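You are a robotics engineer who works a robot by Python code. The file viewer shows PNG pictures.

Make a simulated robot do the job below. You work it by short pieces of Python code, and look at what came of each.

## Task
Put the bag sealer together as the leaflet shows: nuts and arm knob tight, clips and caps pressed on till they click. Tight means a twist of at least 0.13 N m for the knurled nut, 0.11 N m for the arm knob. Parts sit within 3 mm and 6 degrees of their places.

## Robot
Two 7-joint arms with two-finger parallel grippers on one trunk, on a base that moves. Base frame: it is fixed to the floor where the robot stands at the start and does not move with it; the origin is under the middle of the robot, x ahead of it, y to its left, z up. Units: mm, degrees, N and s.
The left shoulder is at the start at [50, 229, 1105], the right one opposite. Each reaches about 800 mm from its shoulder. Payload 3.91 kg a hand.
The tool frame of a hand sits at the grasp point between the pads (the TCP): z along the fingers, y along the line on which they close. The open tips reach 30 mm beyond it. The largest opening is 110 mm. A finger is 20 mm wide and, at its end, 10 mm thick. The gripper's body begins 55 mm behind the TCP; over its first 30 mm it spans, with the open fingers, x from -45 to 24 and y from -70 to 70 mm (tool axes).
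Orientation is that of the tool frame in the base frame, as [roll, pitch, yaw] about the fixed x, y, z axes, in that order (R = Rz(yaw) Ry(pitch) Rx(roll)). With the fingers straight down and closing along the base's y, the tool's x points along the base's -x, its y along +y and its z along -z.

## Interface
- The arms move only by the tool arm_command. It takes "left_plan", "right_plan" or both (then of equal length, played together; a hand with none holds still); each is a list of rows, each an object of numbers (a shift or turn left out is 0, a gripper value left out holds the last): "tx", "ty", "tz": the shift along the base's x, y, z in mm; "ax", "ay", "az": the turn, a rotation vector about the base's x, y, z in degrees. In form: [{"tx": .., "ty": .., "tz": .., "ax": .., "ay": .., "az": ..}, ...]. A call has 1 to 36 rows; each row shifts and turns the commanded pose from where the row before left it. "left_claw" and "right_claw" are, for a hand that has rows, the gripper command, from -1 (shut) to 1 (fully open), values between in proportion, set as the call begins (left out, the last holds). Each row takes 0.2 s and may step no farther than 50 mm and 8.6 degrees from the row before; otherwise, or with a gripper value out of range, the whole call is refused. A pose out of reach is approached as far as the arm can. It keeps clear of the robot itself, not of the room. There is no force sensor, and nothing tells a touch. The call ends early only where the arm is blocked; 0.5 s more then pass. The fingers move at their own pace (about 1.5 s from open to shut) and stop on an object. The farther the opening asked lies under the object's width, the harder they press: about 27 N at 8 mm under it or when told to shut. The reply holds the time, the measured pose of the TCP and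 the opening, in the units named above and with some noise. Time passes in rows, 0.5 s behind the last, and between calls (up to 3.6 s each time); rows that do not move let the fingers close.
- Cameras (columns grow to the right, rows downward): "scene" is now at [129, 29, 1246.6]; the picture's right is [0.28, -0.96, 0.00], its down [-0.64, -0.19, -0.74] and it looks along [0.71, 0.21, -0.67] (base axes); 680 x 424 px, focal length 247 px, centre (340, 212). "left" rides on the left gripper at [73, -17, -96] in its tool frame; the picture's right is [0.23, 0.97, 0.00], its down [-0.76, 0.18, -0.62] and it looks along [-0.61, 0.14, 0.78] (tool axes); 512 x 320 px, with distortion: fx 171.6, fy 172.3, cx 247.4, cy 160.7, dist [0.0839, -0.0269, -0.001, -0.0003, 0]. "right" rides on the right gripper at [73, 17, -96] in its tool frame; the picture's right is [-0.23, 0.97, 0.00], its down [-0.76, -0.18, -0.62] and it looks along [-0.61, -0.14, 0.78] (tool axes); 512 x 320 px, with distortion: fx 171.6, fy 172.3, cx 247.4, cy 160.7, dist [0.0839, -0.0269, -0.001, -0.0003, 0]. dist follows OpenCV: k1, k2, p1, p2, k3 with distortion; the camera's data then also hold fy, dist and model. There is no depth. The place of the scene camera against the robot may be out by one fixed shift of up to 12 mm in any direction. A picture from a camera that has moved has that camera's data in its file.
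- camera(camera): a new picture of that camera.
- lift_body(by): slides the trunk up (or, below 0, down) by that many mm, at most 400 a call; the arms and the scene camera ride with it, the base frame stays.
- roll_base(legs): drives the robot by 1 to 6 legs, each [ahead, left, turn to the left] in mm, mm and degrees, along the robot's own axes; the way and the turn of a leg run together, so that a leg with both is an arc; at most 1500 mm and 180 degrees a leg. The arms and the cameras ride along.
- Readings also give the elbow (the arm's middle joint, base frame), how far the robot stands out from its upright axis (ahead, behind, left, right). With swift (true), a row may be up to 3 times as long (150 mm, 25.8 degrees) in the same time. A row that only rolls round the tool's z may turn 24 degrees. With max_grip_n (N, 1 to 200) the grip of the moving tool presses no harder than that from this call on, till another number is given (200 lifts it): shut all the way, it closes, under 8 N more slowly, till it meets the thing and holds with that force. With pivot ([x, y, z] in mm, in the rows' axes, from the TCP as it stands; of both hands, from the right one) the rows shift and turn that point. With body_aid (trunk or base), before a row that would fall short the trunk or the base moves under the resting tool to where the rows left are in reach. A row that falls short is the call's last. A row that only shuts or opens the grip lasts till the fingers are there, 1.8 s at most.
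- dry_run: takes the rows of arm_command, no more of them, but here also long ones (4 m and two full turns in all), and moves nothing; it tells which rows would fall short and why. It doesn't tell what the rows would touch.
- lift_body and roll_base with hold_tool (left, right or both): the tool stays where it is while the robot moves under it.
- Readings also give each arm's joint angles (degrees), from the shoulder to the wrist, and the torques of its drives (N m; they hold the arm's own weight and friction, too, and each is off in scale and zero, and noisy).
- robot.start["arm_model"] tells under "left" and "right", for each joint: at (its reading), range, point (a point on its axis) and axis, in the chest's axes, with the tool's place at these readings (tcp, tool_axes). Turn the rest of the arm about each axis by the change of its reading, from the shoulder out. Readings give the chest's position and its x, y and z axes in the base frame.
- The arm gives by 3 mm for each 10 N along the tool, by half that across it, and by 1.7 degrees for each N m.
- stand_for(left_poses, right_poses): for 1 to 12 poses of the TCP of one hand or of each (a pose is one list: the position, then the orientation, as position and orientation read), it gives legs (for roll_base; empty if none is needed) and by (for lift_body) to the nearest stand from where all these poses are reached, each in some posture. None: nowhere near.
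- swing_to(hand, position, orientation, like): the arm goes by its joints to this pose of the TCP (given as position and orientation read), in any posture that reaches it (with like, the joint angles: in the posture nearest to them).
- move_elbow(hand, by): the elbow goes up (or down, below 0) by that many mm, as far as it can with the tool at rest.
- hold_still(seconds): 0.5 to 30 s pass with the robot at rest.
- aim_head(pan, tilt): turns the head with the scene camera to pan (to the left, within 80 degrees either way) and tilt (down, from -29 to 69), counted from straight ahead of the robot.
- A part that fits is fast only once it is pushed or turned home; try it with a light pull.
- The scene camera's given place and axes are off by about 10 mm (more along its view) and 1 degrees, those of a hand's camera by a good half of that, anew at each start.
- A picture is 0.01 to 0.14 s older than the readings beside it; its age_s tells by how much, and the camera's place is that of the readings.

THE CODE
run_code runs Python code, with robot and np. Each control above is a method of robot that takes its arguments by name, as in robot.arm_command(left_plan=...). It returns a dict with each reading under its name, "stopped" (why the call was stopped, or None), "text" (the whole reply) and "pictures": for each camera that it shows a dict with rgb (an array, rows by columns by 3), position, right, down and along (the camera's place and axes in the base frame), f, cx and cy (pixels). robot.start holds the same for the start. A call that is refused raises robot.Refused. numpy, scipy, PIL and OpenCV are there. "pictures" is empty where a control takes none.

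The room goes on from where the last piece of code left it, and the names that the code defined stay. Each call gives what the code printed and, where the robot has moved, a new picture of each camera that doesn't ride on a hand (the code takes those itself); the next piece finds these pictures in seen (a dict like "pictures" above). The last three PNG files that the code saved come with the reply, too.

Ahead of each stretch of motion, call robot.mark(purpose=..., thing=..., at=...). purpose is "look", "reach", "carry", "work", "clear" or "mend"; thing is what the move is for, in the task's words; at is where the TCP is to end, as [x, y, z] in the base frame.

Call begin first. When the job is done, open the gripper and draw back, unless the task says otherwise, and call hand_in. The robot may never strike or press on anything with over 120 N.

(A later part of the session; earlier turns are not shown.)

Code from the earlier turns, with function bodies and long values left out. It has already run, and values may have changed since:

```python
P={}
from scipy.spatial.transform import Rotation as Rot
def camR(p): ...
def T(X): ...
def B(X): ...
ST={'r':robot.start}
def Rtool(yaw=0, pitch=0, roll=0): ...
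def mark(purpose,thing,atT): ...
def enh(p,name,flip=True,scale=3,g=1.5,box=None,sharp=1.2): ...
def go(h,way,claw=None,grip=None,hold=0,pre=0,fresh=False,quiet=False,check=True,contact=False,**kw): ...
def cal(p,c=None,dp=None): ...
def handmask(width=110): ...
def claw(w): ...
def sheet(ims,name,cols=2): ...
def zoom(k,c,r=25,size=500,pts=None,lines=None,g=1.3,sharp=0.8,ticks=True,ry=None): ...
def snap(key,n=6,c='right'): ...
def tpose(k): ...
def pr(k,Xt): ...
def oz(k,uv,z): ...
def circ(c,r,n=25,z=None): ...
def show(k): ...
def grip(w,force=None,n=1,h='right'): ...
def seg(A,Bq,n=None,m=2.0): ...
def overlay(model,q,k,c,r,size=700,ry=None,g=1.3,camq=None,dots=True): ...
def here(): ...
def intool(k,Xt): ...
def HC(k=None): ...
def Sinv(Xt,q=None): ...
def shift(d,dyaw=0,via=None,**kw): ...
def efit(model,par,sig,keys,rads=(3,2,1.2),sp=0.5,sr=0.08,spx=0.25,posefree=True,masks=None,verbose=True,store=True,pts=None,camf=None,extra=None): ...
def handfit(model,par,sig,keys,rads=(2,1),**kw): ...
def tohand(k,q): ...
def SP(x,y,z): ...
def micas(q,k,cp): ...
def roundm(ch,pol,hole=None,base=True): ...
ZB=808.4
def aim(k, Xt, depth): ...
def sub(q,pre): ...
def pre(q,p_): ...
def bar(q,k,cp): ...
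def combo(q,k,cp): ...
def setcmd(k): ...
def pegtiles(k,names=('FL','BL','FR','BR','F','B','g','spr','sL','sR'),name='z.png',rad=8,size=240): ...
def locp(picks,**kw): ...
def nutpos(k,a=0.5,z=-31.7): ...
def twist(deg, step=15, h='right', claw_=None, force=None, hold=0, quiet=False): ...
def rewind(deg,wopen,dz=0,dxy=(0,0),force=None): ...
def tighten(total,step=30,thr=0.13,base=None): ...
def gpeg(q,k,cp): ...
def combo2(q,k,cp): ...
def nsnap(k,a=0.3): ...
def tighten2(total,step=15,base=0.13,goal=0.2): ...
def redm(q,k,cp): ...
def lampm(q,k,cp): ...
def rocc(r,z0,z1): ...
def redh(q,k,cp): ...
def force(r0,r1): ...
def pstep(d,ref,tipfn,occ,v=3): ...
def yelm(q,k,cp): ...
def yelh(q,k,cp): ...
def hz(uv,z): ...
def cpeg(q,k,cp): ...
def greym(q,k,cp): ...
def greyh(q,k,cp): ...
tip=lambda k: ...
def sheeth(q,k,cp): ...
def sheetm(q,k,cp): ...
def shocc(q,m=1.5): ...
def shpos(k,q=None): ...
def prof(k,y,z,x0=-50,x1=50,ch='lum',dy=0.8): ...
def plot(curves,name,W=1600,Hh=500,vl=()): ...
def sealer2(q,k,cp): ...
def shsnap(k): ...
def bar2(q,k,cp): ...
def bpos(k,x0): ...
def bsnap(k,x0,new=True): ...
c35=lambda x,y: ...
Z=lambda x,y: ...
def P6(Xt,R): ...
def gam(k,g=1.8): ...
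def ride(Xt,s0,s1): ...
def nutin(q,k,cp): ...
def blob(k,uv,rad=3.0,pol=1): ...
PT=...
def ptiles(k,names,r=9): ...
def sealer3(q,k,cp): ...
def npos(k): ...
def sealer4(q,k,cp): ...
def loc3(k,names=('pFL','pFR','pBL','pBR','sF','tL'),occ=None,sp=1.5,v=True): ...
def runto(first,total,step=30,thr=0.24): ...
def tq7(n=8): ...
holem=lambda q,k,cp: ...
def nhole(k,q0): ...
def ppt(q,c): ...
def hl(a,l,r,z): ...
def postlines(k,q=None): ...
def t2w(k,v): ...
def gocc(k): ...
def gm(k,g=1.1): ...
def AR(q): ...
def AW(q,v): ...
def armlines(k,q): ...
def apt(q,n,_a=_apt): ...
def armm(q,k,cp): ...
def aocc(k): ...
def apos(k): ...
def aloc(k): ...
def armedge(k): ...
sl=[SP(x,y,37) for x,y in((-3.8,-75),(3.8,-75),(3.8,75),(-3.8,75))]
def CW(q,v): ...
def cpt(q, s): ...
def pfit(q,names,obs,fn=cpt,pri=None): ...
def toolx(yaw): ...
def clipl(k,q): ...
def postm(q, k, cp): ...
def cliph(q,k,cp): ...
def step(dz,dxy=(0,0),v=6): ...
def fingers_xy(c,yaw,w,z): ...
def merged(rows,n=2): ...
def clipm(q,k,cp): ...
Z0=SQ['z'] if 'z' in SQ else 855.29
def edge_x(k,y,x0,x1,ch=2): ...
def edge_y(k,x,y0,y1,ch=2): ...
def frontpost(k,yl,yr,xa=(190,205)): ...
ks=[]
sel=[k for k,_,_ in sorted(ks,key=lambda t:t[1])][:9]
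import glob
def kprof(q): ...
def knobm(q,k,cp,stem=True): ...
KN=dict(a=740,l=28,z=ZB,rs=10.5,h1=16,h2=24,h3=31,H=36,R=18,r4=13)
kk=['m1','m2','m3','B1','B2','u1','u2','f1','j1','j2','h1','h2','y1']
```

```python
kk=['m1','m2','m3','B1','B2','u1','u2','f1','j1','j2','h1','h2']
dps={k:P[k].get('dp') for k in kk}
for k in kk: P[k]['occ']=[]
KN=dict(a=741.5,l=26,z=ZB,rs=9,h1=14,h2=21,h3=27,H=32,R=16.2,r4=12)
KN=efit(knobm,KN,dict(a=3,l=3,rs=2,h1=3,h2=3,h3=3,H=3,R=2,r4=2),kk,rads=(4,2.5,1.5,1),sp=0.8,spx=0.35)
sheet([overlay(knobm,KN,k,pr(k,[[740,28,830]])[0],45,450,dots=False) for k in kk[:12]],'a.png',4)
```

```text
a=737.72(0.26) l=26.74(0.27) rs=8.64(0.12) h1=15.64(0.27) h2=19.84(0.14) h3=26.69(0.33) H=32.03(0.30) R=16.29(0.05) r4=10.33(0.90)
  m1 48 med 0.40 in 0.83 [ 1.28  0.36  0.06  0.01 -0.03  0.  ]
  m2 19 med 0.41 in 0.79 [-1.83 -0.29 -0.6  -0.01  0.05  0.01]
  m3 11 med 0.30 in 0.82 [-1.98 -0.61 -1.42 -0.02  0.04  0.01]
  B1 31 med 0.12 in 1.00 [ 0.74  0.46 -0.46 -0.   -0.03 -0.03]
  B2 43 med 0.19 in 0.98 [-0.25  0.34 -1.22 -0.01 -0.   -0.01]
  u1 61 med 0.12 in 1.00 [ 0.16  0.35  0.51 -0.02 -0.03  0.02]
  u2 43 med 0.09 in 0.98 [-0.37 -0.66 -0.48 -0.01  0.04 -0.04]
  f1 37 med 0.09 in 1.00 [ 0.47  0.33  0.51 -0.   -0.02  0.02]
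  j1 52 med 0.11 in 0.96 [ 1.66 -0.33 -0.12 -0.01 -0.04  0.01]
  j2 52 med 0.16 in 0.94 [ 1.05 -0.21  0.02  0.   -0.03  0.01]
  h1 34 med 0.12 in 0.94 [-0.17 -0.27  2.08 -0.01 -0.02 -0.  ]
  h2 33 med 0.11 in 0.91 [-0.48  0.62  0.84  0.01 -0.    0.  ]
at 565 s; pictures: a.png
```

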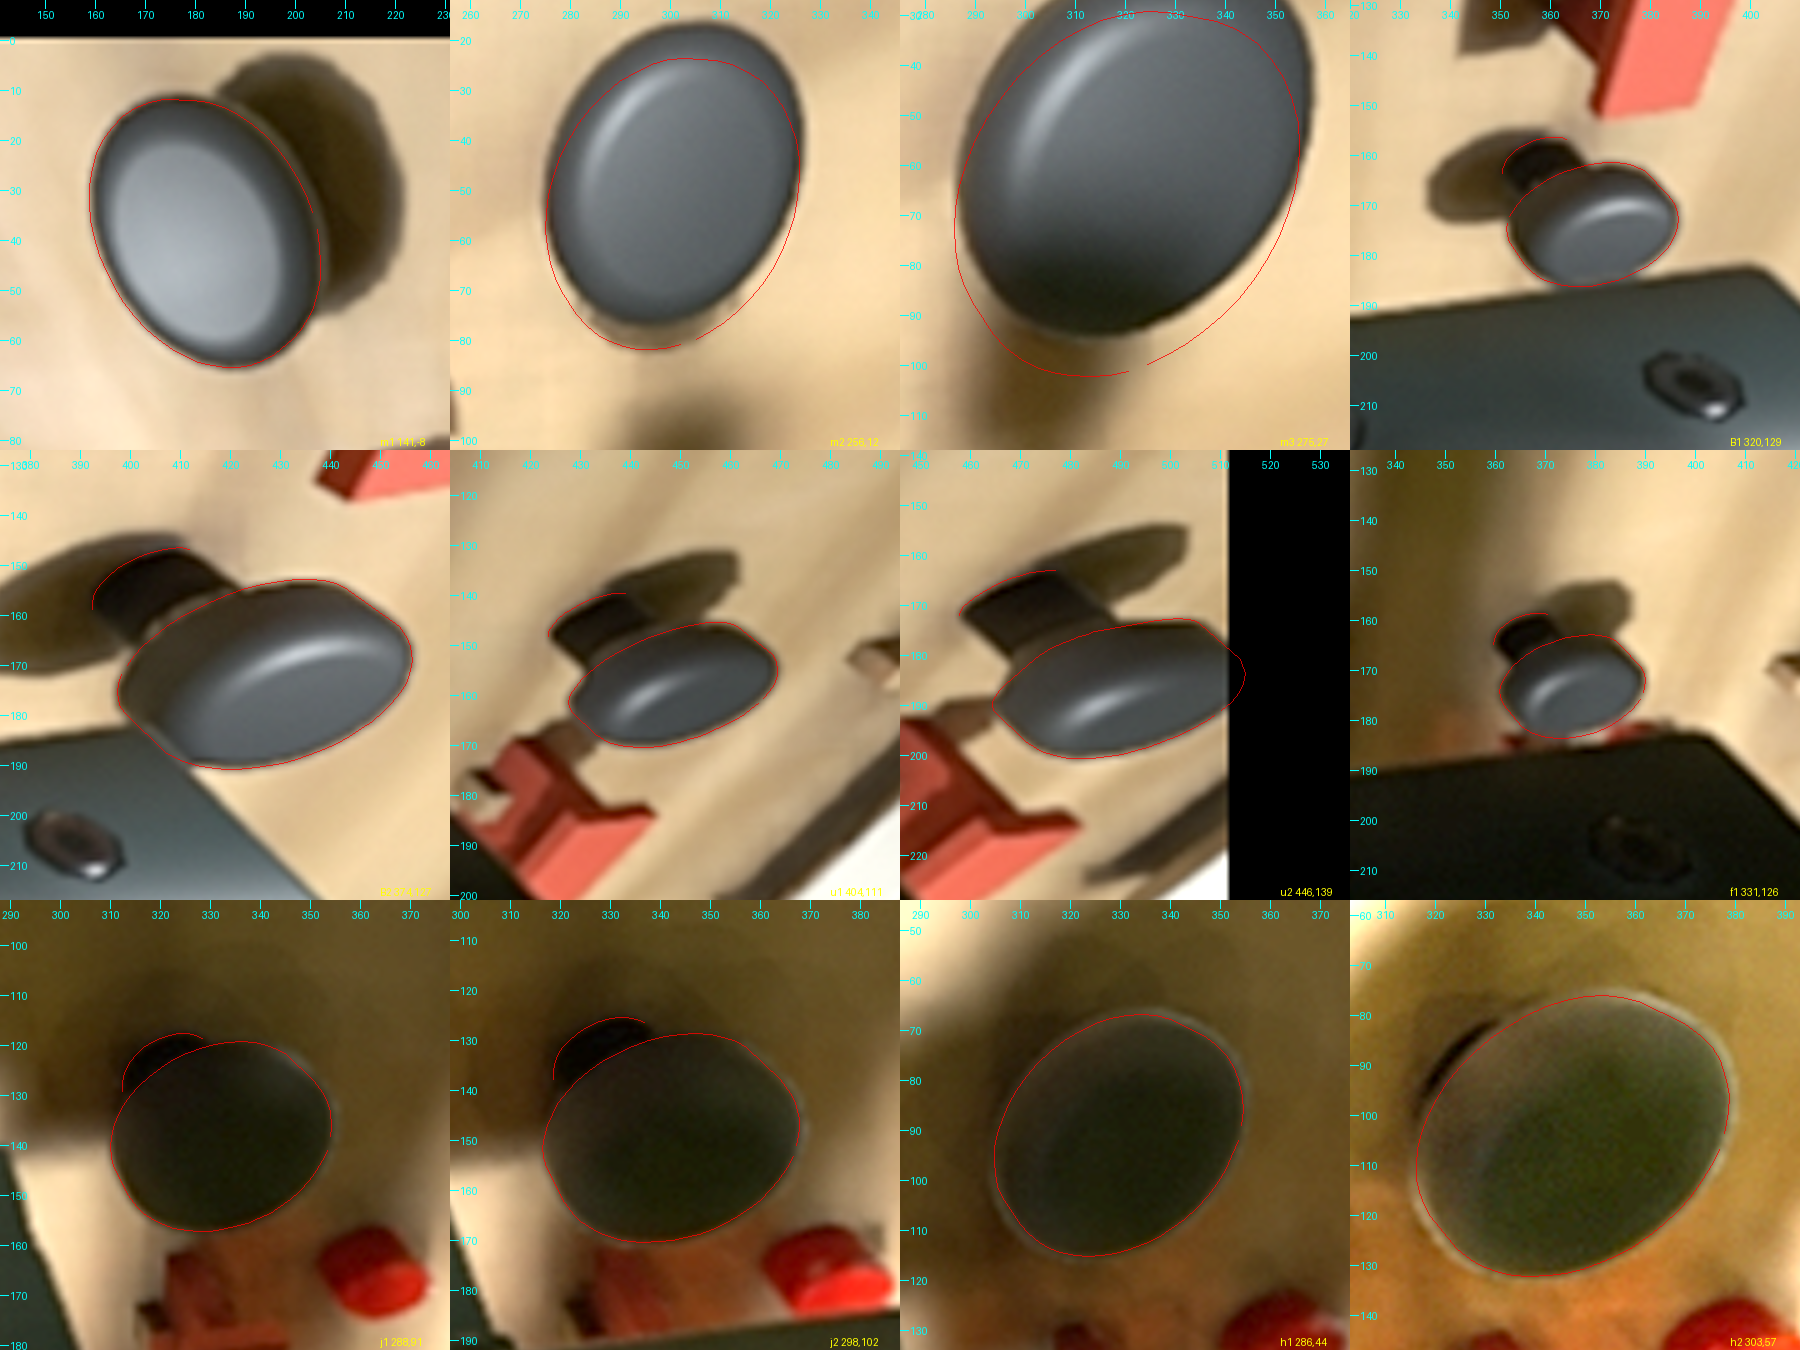

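```python
h=here()
mark('clear','black clip',h+[0,0,38])
go('right',[(B(h+[0,0,-2.5]),None,2.5),(B(h+[0,0,38]),None,22)],claw=claw(54),pre=1,blend=1,contact=True)
snap('Dd',6); show('Dd')
GK=np.array([KN['a'],KN['l'],0])
mark('reach','arm knob',GK+[0,0,853])
way=[(B([575,-400,972]),Rtool(220)),(B([620,-160,950]),Rtool(280)),(B([658,-50,902]),Rtool(305)),(B(GK+[1.5,-1.5,890]),Rtool(315)),(B(GK+[1.5,-1.5,880]),Rtool(315),15)]
go('right',way,w=8.2,blend=15,hold=1,claw=claw(48))
snap('E1',8); show('E1'); enh(P['E1'],'a.png',False,3); enh(P['Dd'],'c.png',False,3)
P['E1']['occ']=[]; P['E1']['kstem']=True
overlay(knobm,KN,'E1',pr('E1',[[738,27,830]])[0],45,800,dots=False).save('b.png')
```

```text
rows 6 err T [-3.97  2.04  2.1 ] rot [-0.   0.1 -0.3]
right T [ 559.54 -552.66  957.4 ] zdir [-0. -0. -1.] yaw -179.5 w 53.9 q [86.2, 145.2, -83.8, 92.9, -86.7, 93.9, -8.6]
t 567.1 base [112.11 -52.48] 44.0 chest z 1107.9 stopped None
Dd TCP [ 559.07 -552.65  956.8 ] zdir [ -0.07  -0.02 -57.3 ] yaw -179.49 w 53.9 ('cmd-diff', array([-4.44,  2.05,  1.5 ]))
rows 21 err T [-2.2   0.43  1.7 ] rot [ 0.21  0.07 -0.2 ]
right T [737.02  25.66 881.7 ] zdir [-0.  0. -1.] yaw -45.2 w 48.0 q [79.4, 58.9, -81.7, 84.4, -95.2, 88.6, -65.7]
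t 571.5 base [112.07 -52.57] 44.0 chest z 1111.1 stopped None
E1 TCP [736.93  26.16 881.68] zdir [ -0.09   0.21 -57.3 ] yaw -45.21 w 48.0 ('cmd-diff', array([-2.28,  0.93,  1.68]))
at 572 s; pictures: scene, a.png, c.png, b.png
```

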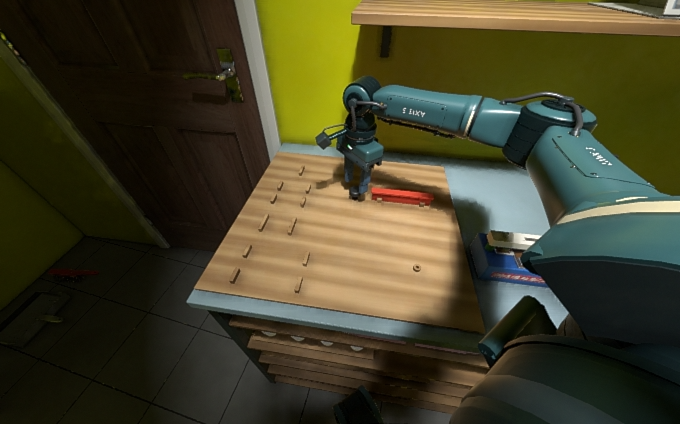

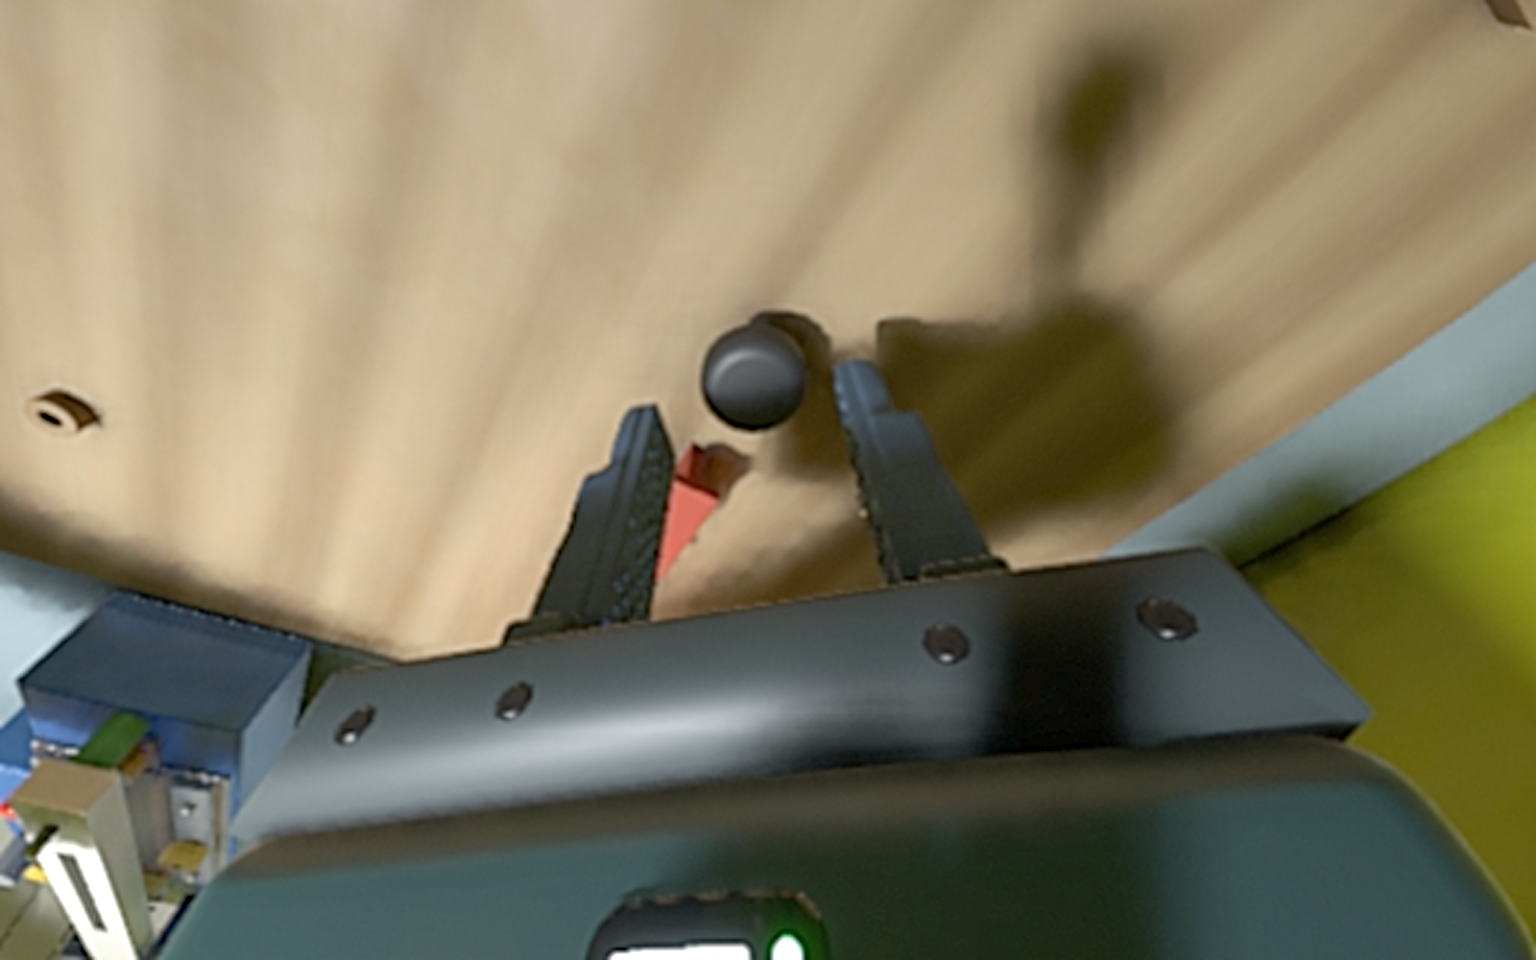

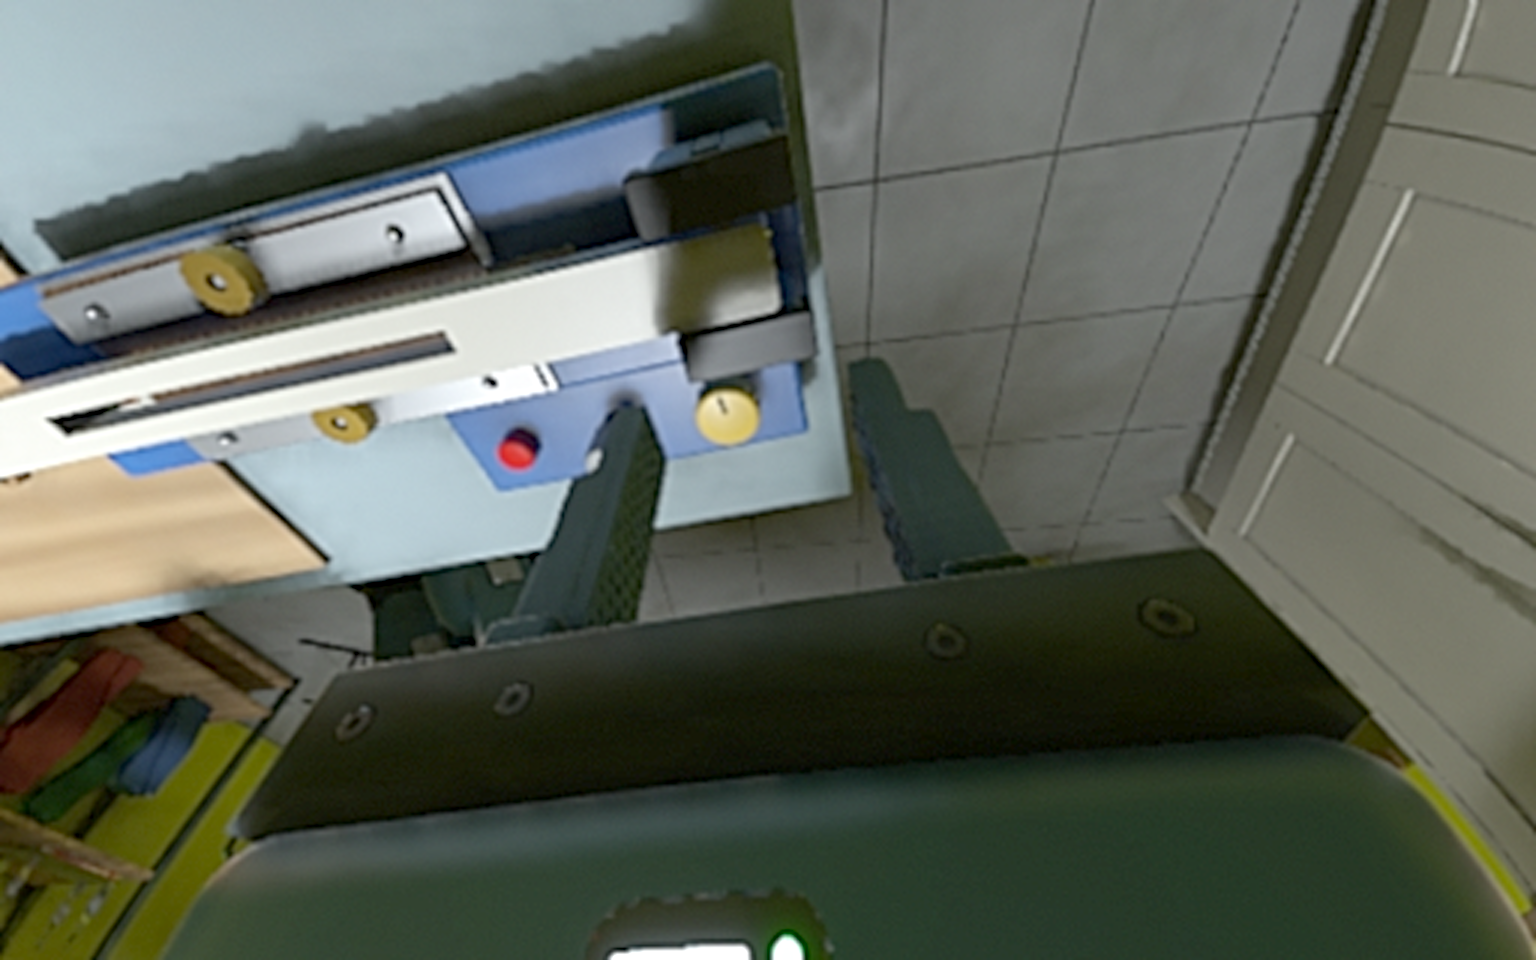

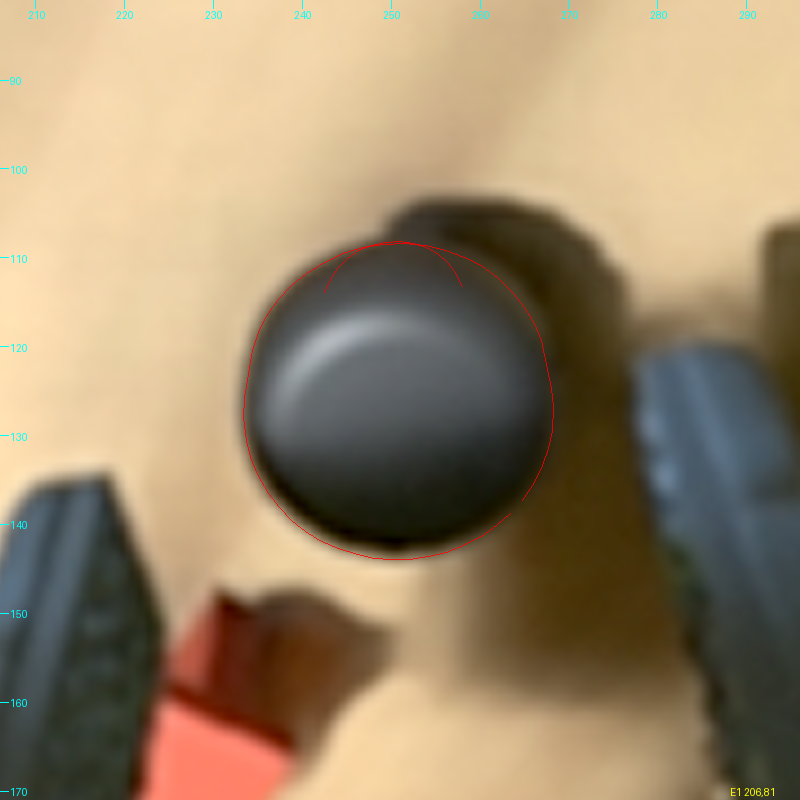

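```python
P['E1']['kstem']=False
q=efit(knobm,KN,dict(a=3,l=3),['E1'],posefree=False,rads=(2,1)); print(intool('E1',[q['a'],q['l'],ZB+23]))
X=T(tpose('E1')[0]); d=np.array([q['a'],q['l'],0])-X; d[2]=853-X[2]; print(d)
shift(d,v=16,hold=1,claw=claw(42))
snap('E2',6); show('E2'); P['E2']['occ']=[]
q2=efit(knobm,q,dict(a=3,l=3),['E2'],posefree=False,rads=(2,1)); it=intool('E2',[q2['a'],q2['l'],ZB+23]); print(it)
overlay(knobm,q2,'E2',pr('E2',[[738,27,830]])[0],45,800,dots=True).save('b.png')
```

```text
a=737.22(0.06) l=26.94(0.07)
  E1 41 med 0.09 in 0.90 
[ 0.17  0.67 50.28]
[  0.28   0.78 -28.68]
rows 5 err T [-4.17  1.56  1.68] rot [ 0.14 -0.   -0.3 ]
right T [735.33  27.58 853.  ] zdir [ 0.  0. -1.] yaw -45.3 w 42.0 q [76.5, 58.2, -82.5, 83.3, -96.5, 85.1, -66.0]
t 572.8 base [112.11 -52.48] 44.0 chest z 1111.1 stopped None
E2 TCP [735.58  27.48 853.48] zdir [ -0.02   0.14 -57.3 ] yaw -45.29 w 42.0 ('cmd-diff', array([-3.91,  1.47,  2.16]))
a=735.65(0.06) l=27.45(0.07)
  E2 31 med 0.07 in 0.90 
[-0.12 -0.   22.08]
at 573 s; pictures: scene, b.png
```

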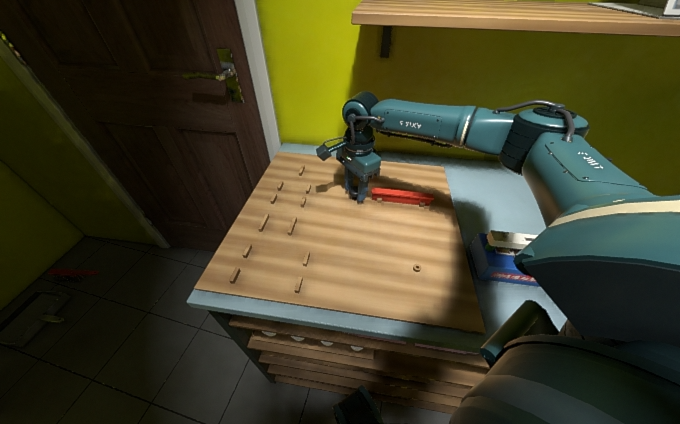

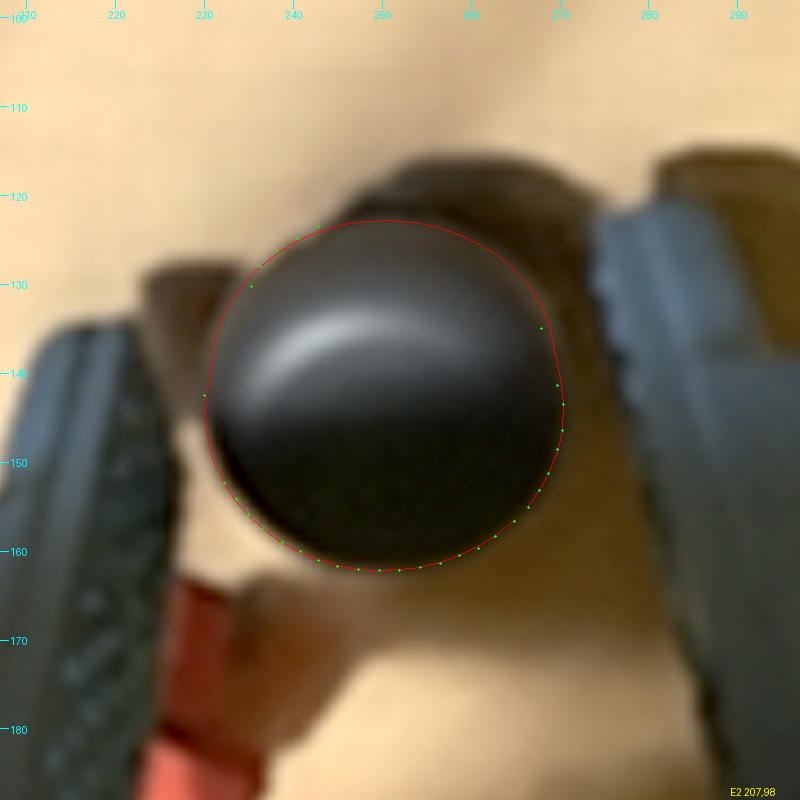

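```python
grip(0,200); snap('E3',4); show('E3')
tgt=SP(0,114.3,47.5+45.1+22)-np.array([-2,1.5,1.7]); print(tgt)
mark('carry','arm knob',tgt+[0,0,-28])
h=here()
way=[(B(h+[0,0,30]),None,25),(B([680,0,903]),Rtool(-38)),(B([640,-70,925]),Rtool(-20)),(B([598,-200,975]),Rtool(15)),(B(tgt+[0,0,4]),Rtool(28)),(B(tgt),Rtool(28),10)]
go('right',way,w=8,blend=12,hold=1)
snap('E4',8); show('E4'); enh(P['E4'],'a.png',False,3)
st=[SP(0,114.3,z) for z in(36.5,47.5)]
al=[SP(x,y,36.5) for x,y in((-13,0),(-13,136.6),(13,136.6),(13,0))]
zoom('E4',(250,120),50,1100,pts=pr('E4',st),lines=[pr('E4',al),pr('E4',sl+sl[:1])],ry=45).save('b.png')
```

```text
w 32.2 t 573.4 tq [13.67, 2.02, 8.93, -0.45, 0.08, 0.02, 0.08] None
E3 TCP [735.68  27.19 853.58] zdir [ -0.02   0.15 -57.3 ] yaw -45.29 w 32.2 ('cmd-diff', array([-3.82,  1.18,  2.25]))
[ 587.49 -270.44  968.19]
rows 14 err T [-3.43  0.25  2.11] rot [ 0.22  0.23 -0.5 ]
right T [ 584.06 -270.19  970.3 ] zdir [-0.  0. -1.] yaw 27.5 w 32.2 q [89.0, 124.1, -77.6, 129.8, -81.8, 98.7, -157.2]
t 576.5 base [112.11 -52.48] 44.0 chest z 1106.2 stopped None
E4 TCP [ 584.16 -269.09  970.06] zdir [ -0.31   0.22 -57.3 ] yaw 27.46 w 32.2 ('cmd-diff', array([-3.33,  1.35,  1.88]))
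at 576 s; pictures: scene, a.png, b.png
```

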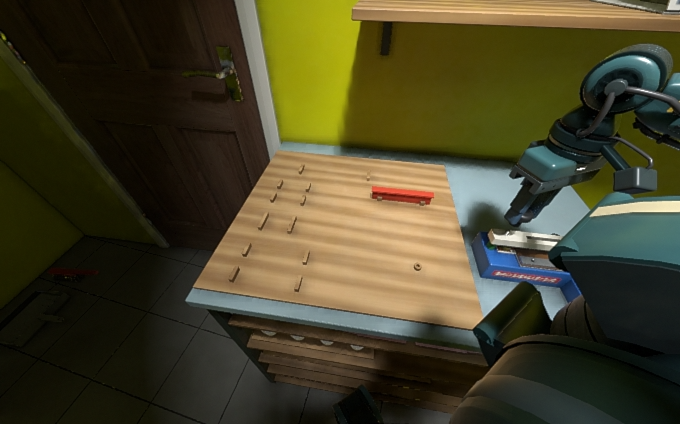

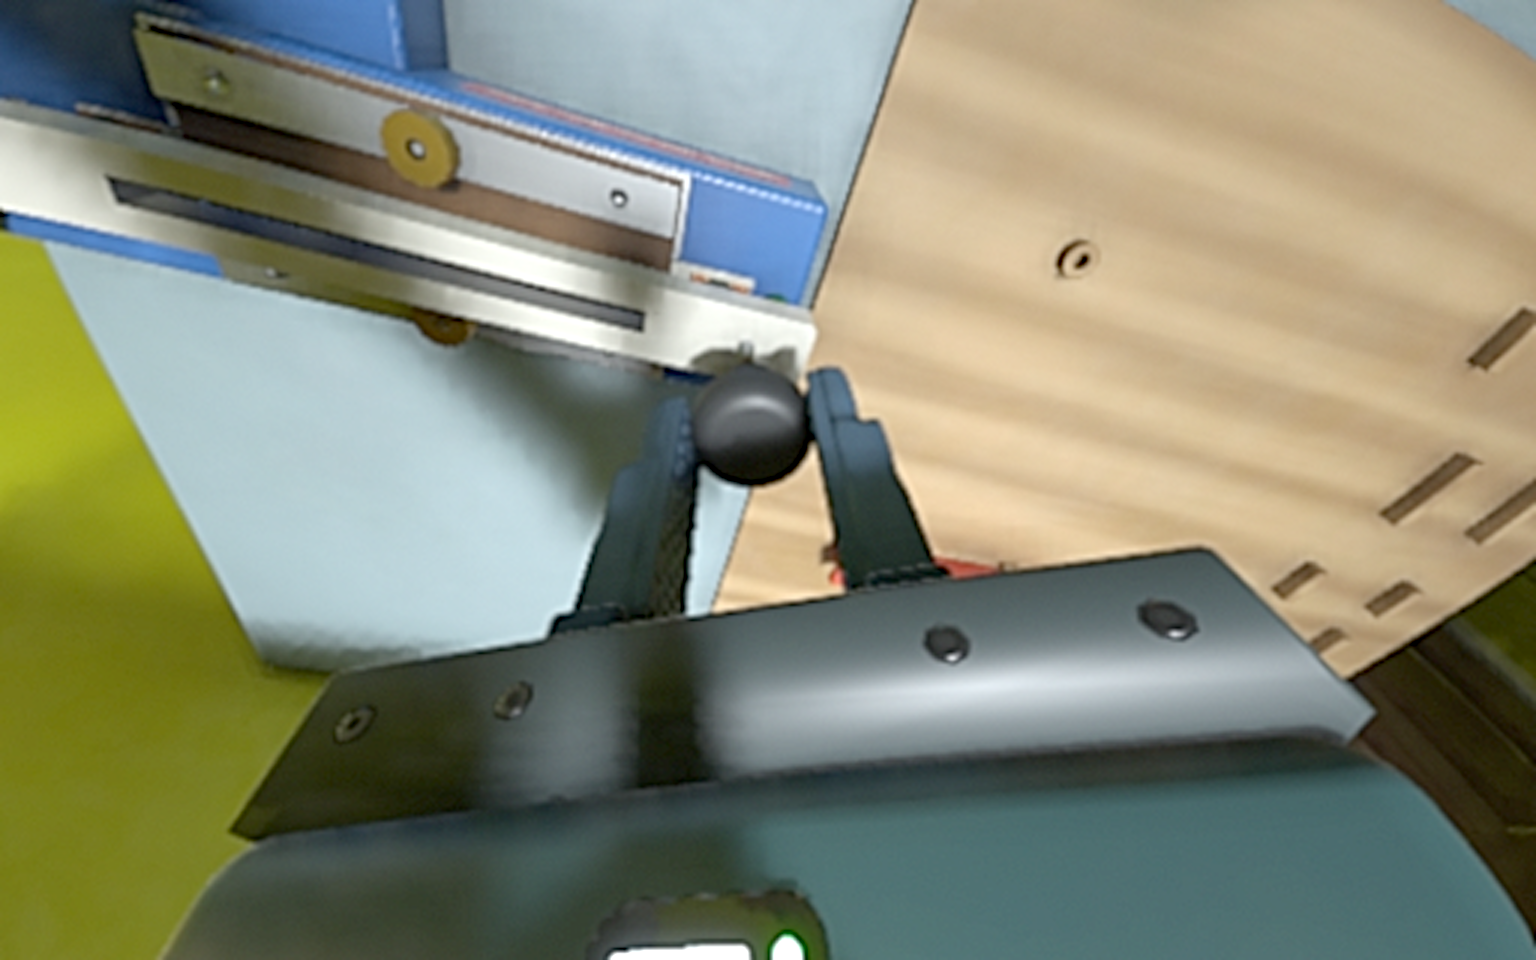

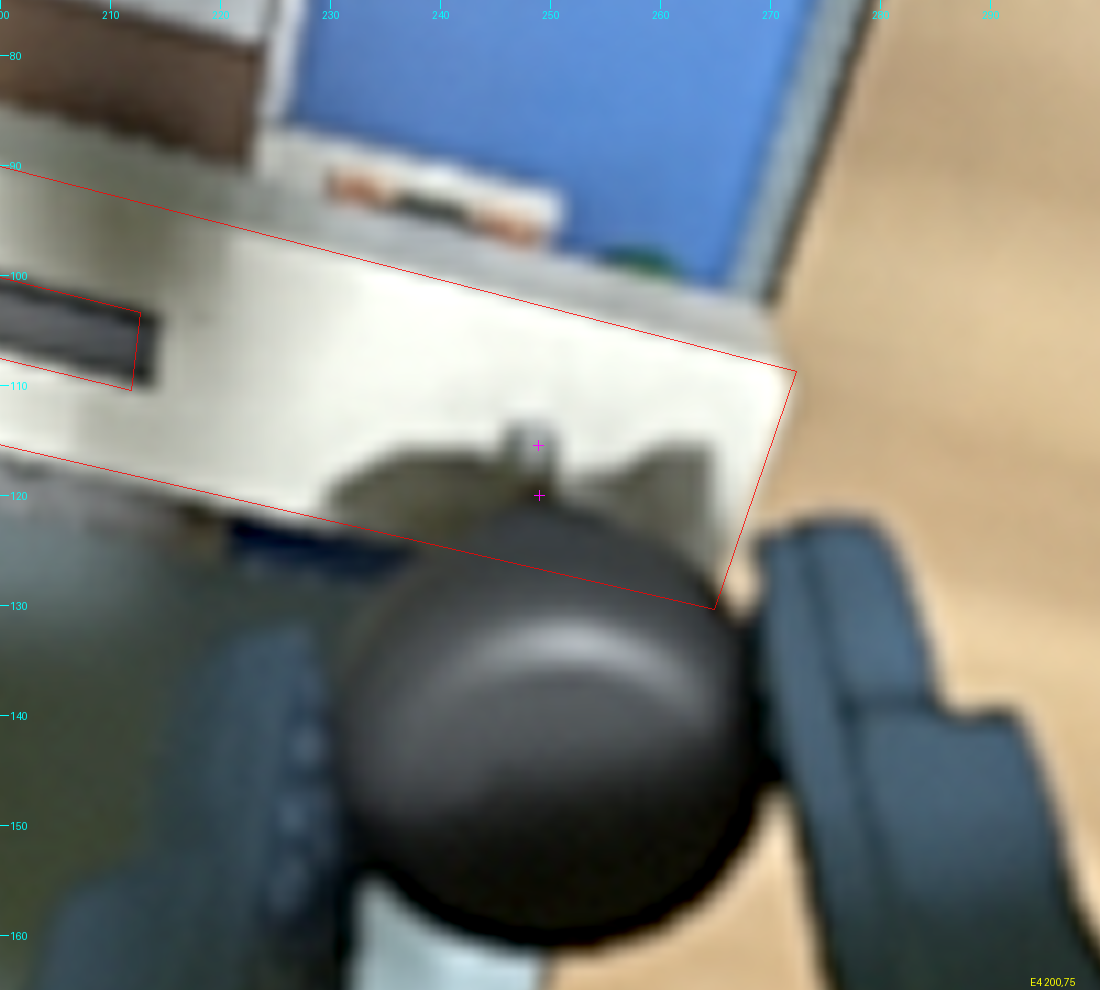

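```python
KH=dict(KN,a=0,l=0,z=-45.1,R=16.2)
def hk(k,free=dict(a=2,l=2)):
    P[k]['kstem']=False; P[k]['kch']=('lum',-1); return handfit(knobm,KH,free,[k],rads=(2,1))
for k in('E2','E3','E4'): qh=hk(k)
ims=[overlay(knobm,qh,k,(250,138),30,600,camq=HC(),g=1.8,dots=False) for k in('E2','E3','E4')]
sheet(ims+[zoom('E4',(249,117),10,600,g=1.0,sharp=0.3,pts=pr('E4',st),lines=[pr('E4',circ(SP(0,114.3,0)[:2],2.5,z=Z0+36.5))])],'a.png',2)
```

```text
a=0.24(0.07) l=-0.05(0.07)
  E2 32 med 0.11 in 0.88 
a=-0.11(0.08) l=-0.13(0.12)
  E3 19 med 0.10 in 0.95 
a=0.03(0.08) l=0.13(0.11)
  E4 24 med 0.17 in 0.75
at 576 s; pictures: a.png
```

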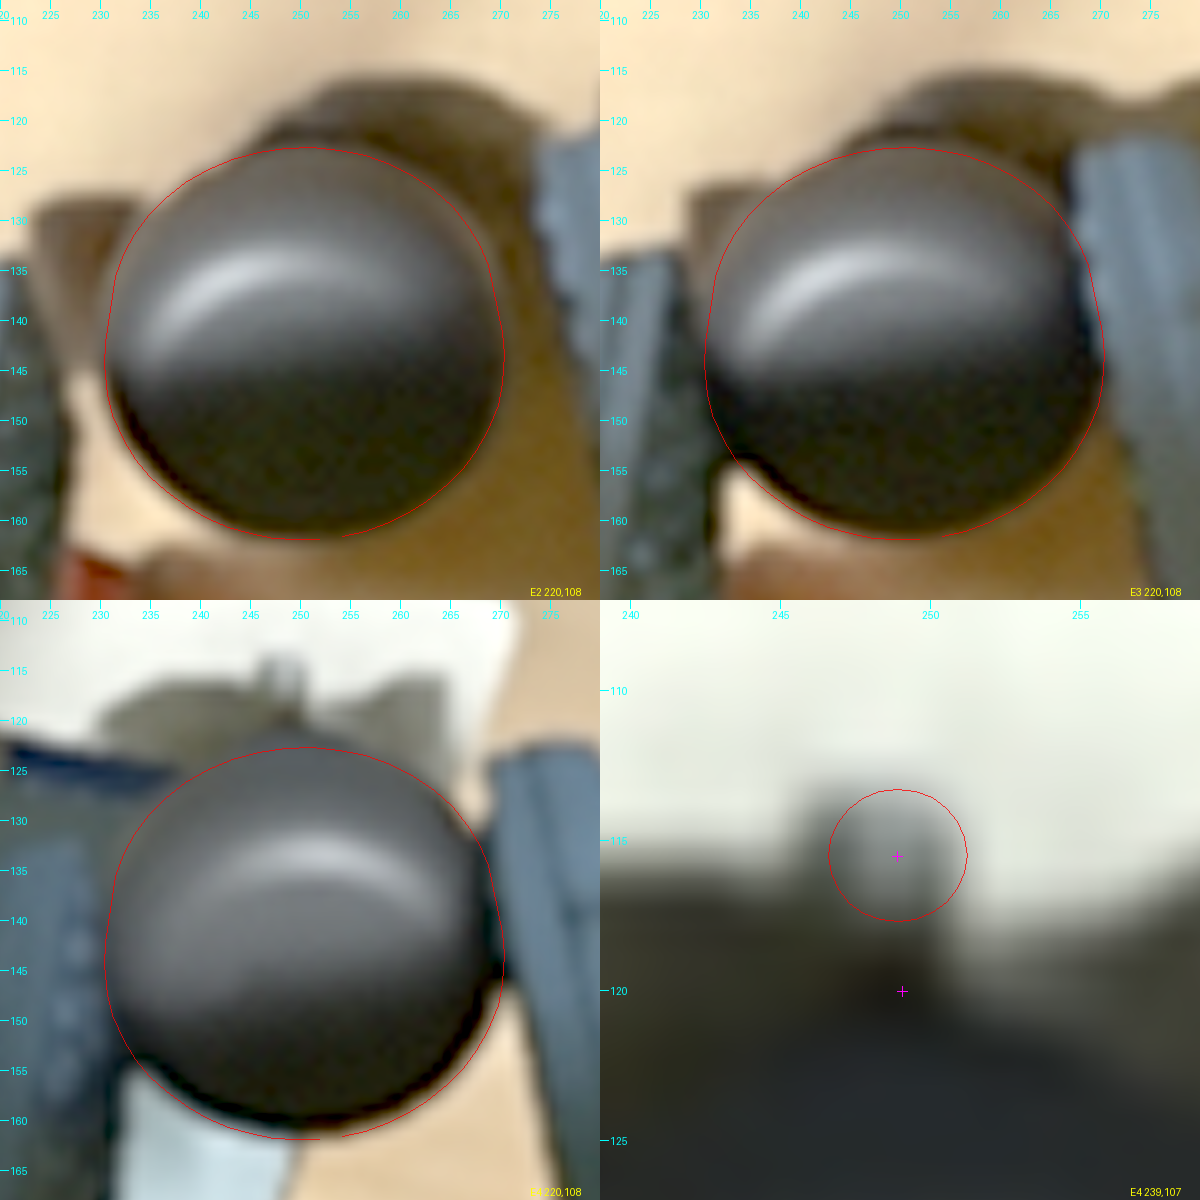

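```python
Xs=oz('E4',(248.15,115.5),Z0+36.5); print('raw',Xs,Sinv(Xs),'tool',intool('E4',Xs),'top',intool('E4',Xs+[0,0,11]))
print('d world',Xs-t2w('E4',np.array([0,0,45.1])))
for n,uv in(('pFL',c35(618/3*3.5,197/3*3.5)),): pass
k='E4'
sheet([zoom(k,pr(k,[SP(*PT[n])])[0],10,400,g=1.0,pts=pr(k,[SP(*PT[n])])) for n in('pFL','sF','pFR')]+[zoom(k,pr(k,[p])[0],10,400,g=1.0,pts=pr(k,[SP(x,y,36.5) for x in(-3.8,3.8) for y in(-75,75)])) for p in(SP(0,75,36.5),SP(0,-75,36.5))],'a.png',3)
```

```text
raw [ 585.66 -269.77  891.79] [  0.16 113.47  36.5 ] tool [-1.26 -1.77 78.26] top [-1.22 -1.7  67.26]
d world [  1.75  -0.86 -33.18]
at 576 s; pictures: a.png
```

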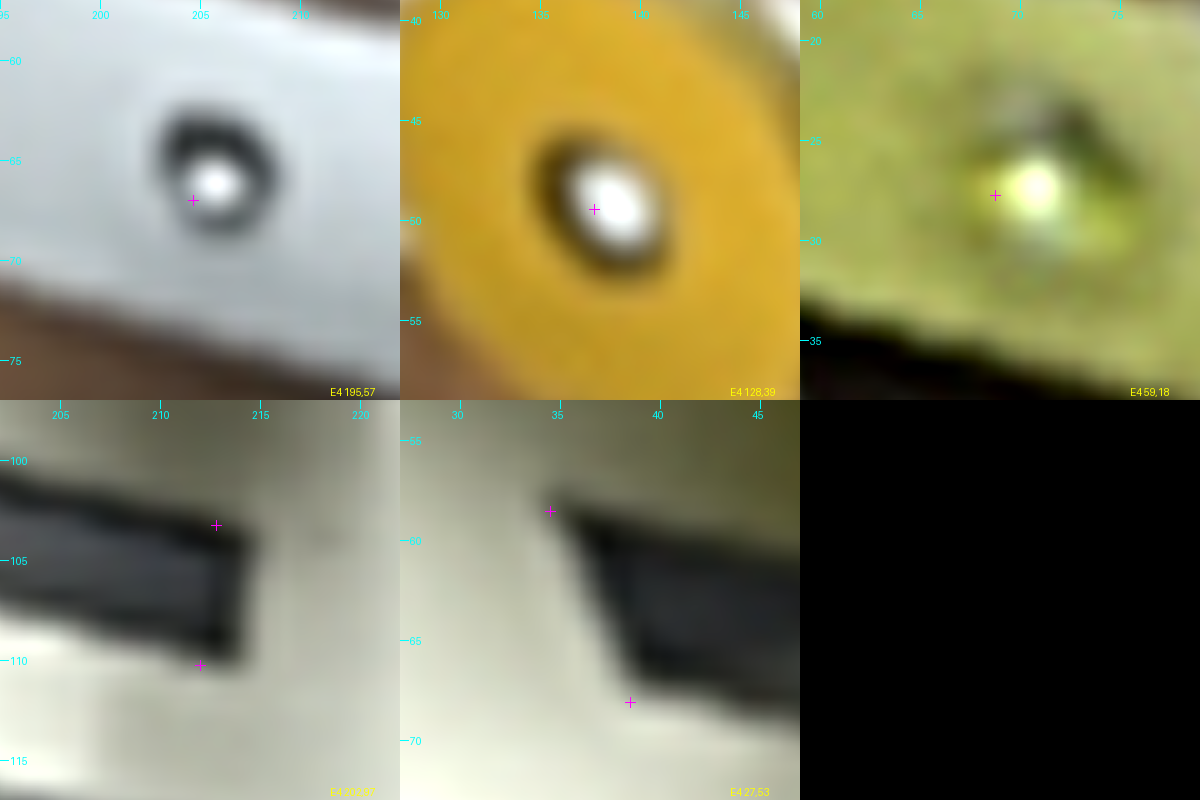

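```python
shift([1.5,-0.8,-18],v=12,hold=1)
r0=ST['r']; snap('E5',8); show('E5')
def armtop(q,k,cp):
    W=lambda x,y,z=0:SP(x+q['dx']+q['dyaw']*(114-y)/57.3,y+q['dy'],q['zt']+z); s=q['sw']
    return [(seg(W(-s,75.8),W(-s,10),14,2),'lum',-1 if False else 0),(seg(W(s,75.8),W(s,10),14,2),'lum',0),(seg(W(-s,75.8),W(s,75.8),4,1.5),'lum',0),(seg(W(-12,q['ye']),W(0,q['ye']),6,1.5),'b',0)]
for k in('E4','E5'): P[k]['occ']=[]
qa=efit(armtop,dict(dx=0,dy=0.8,zt=36.5,dyaw=0,sw=3.8,ye=135.8),dict(dx=2,dy=2,dyaw=0.5,sw=0.3,ye=1),['E4'],posefree=False,rads=(1.5,1))
qb=efit(armtop,qa,dict(dx=2,dy=2,dyaw=0.3),['E5'],posefree=False,rads=(1.5,1))
Xs5=Xs+SP(qb['dx']-qa['dx'],qb['dy']-qa['dy'],0)-SP(0,0,0); print(intool('E5',Xs5+[0,0,11]),Xs5-t2w('E5',np.array([0,0,45.1])))
sheet([overlay(armtop,q_,k,(225,112),60,900,ry=36) for q_,k in((qa,'E4'),(qb,'E5'))],'a.png')
```

```text
rows 5 err T [-3.41  1.06  2.11] rot [ 0.08  0.27 -0.6 ]
right T [ 585.58 -270.18  952.3 ] zdir [-0.  0. -1.] yaw 27.4 w 32.2 q [88.1, 124.4, -81.0, 129.9, -84.1, 95.1, -157.7]
t 577.7 base [112.11 -52.48] 44.0 chest z 1106.3 stopped None
E5 TCP [ 586.41 -270.73  951.99] zdir [ -0.3    0.11 -57.3 ] yaw 27.38 w 32.2 ('cmd-diff', array([-2.59,  0.51,  1.8 ]))
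dx=-0.21(0.19) dy=1.22(0.13) dyaw=-0.06(0.14) sw=3.81(0.05) ye=135.39(0.18)
  E4 37 med 0.06 in 1.00 
dx=-0.97(0.17) dy=-0.18(0.10) dyaw=-0.06(0.13)
  E5 34 med 0.05 in 1.00 
[ 1.35  0.07 49.21] [ -1.25  -0.55 -15.1 ]
at 578 s; pictures: scene, a.png
```

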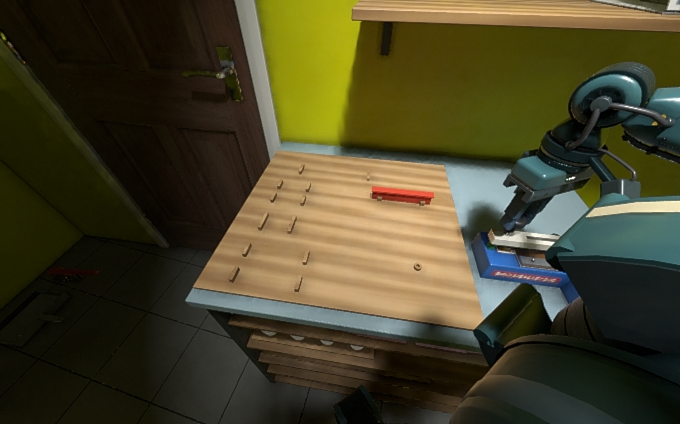

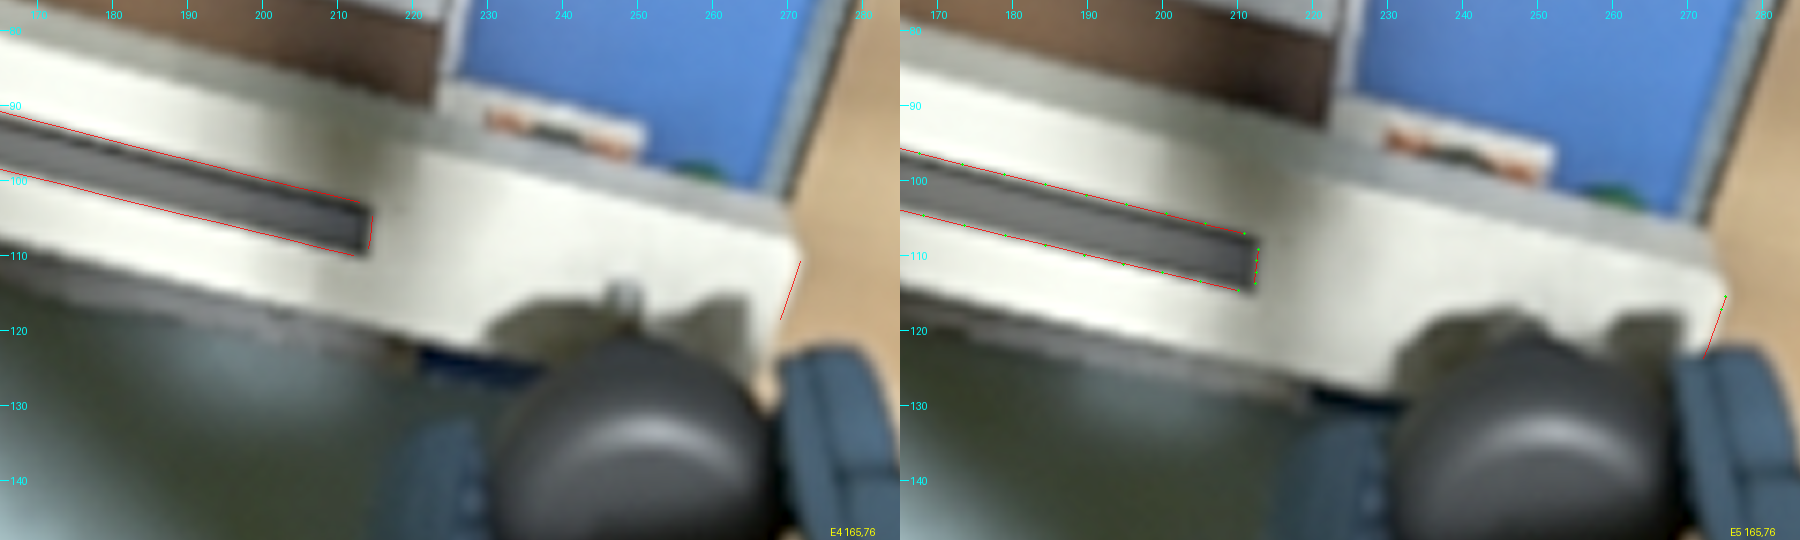

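```python
def studoff(k):
    P[k]['occ']=[]; qb=efit(armtop,dict(qa,dx=-0.6,dy=0.3),dict(dx=2,dy=2,dyaw=0.3),[k],posefree=False,rads=(2,1),verbose=False)
    X=Xs+SP(qb['dx']-qa['dx'],qb['dy']-qa['dy'],0)-SP(0,0,0); d=X-t2w(k,np.array([0,0,45.1])); print(k,'arm dx %.2f dy %.2f'%(qb['dx'],qb['dy']),'stud-knob',d); return d
shift([-1.3,-0.5,-3],v=6,hold=1,contact=True)
snap('E6',6); show('E6'); d=studoff('E6'); print(force(r0,ST['r']))
```

```text
rows 3 err T [-2.45  0.51  3.01] rot [ 0.04  0.36 -0.6 ]
right T [ 585.24 -271.23  950.2 ] zdir [-0.01  0.   -1.  ] yaw 27.4 w 32.2 q [88.0, 124.7, -81.4, 130.2, -84.4, 94.7, -157.7]
t 578.4 base [112.11 -52.48] 44.0 chest z 1106.3 stopped None
E6 TCP [ 585.44 -270.81  950.11] zdir [ -0.35   0.04 -57.3 ] yaw 27.41 w 32.2 ('cmd-diff', array([-2.25,  0.93,  2.93]))
E6 arm dx -0.33 dy 0.11 stud-knob [  0.4   -0.11 -13.23]
[-0.71 -0.18  0.17]
at 578 s; pictures: scene
```

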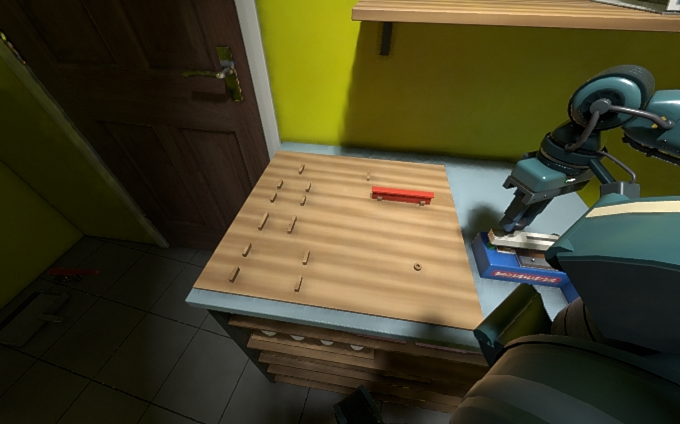

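```python
r0=ST['r']
for i in range(4):
    F=step(-3.2)
    if F[2]<-4: break
snap('E7',6); show('E7'); d=studoff('E7'); qh=hk('E7')
sheet([zoom(k,(245,125),45,900,ry=40) for k in('E6','E7')],'a.png')
```

```text
cmd z 944.0 TCP [ 584.99 -270.04  946.1 ] F [ 0.37  0.17 -0.81] w 32.2
cmd z 940.8 TCP [ 585.32 -271.05  942.6 ] F [ 0.59  0.47 -0.78] w 32.2
cmd z 937.6 TCP [ 584.43 -271.11  943.  ] F [ 0.81  0.77 -8.04] w 32.2
E7 TCP [ 584.45 -271.06  942.08] zdir [ -0.23  -0.   -57.3 ] yaw 27.44 w 32.2 ('cmd-diff', array([-3.24,  0.68,  4.49]))
E7 arm dx -0.88 dy 0.28 stud-knob [ 0.74  0.34 -5.19]
a=-0.02(0.08) l=-0.05(0.11)
  E7 22 med 0.11 in 0.82
at 581 s; pictures: scene, a.png
```

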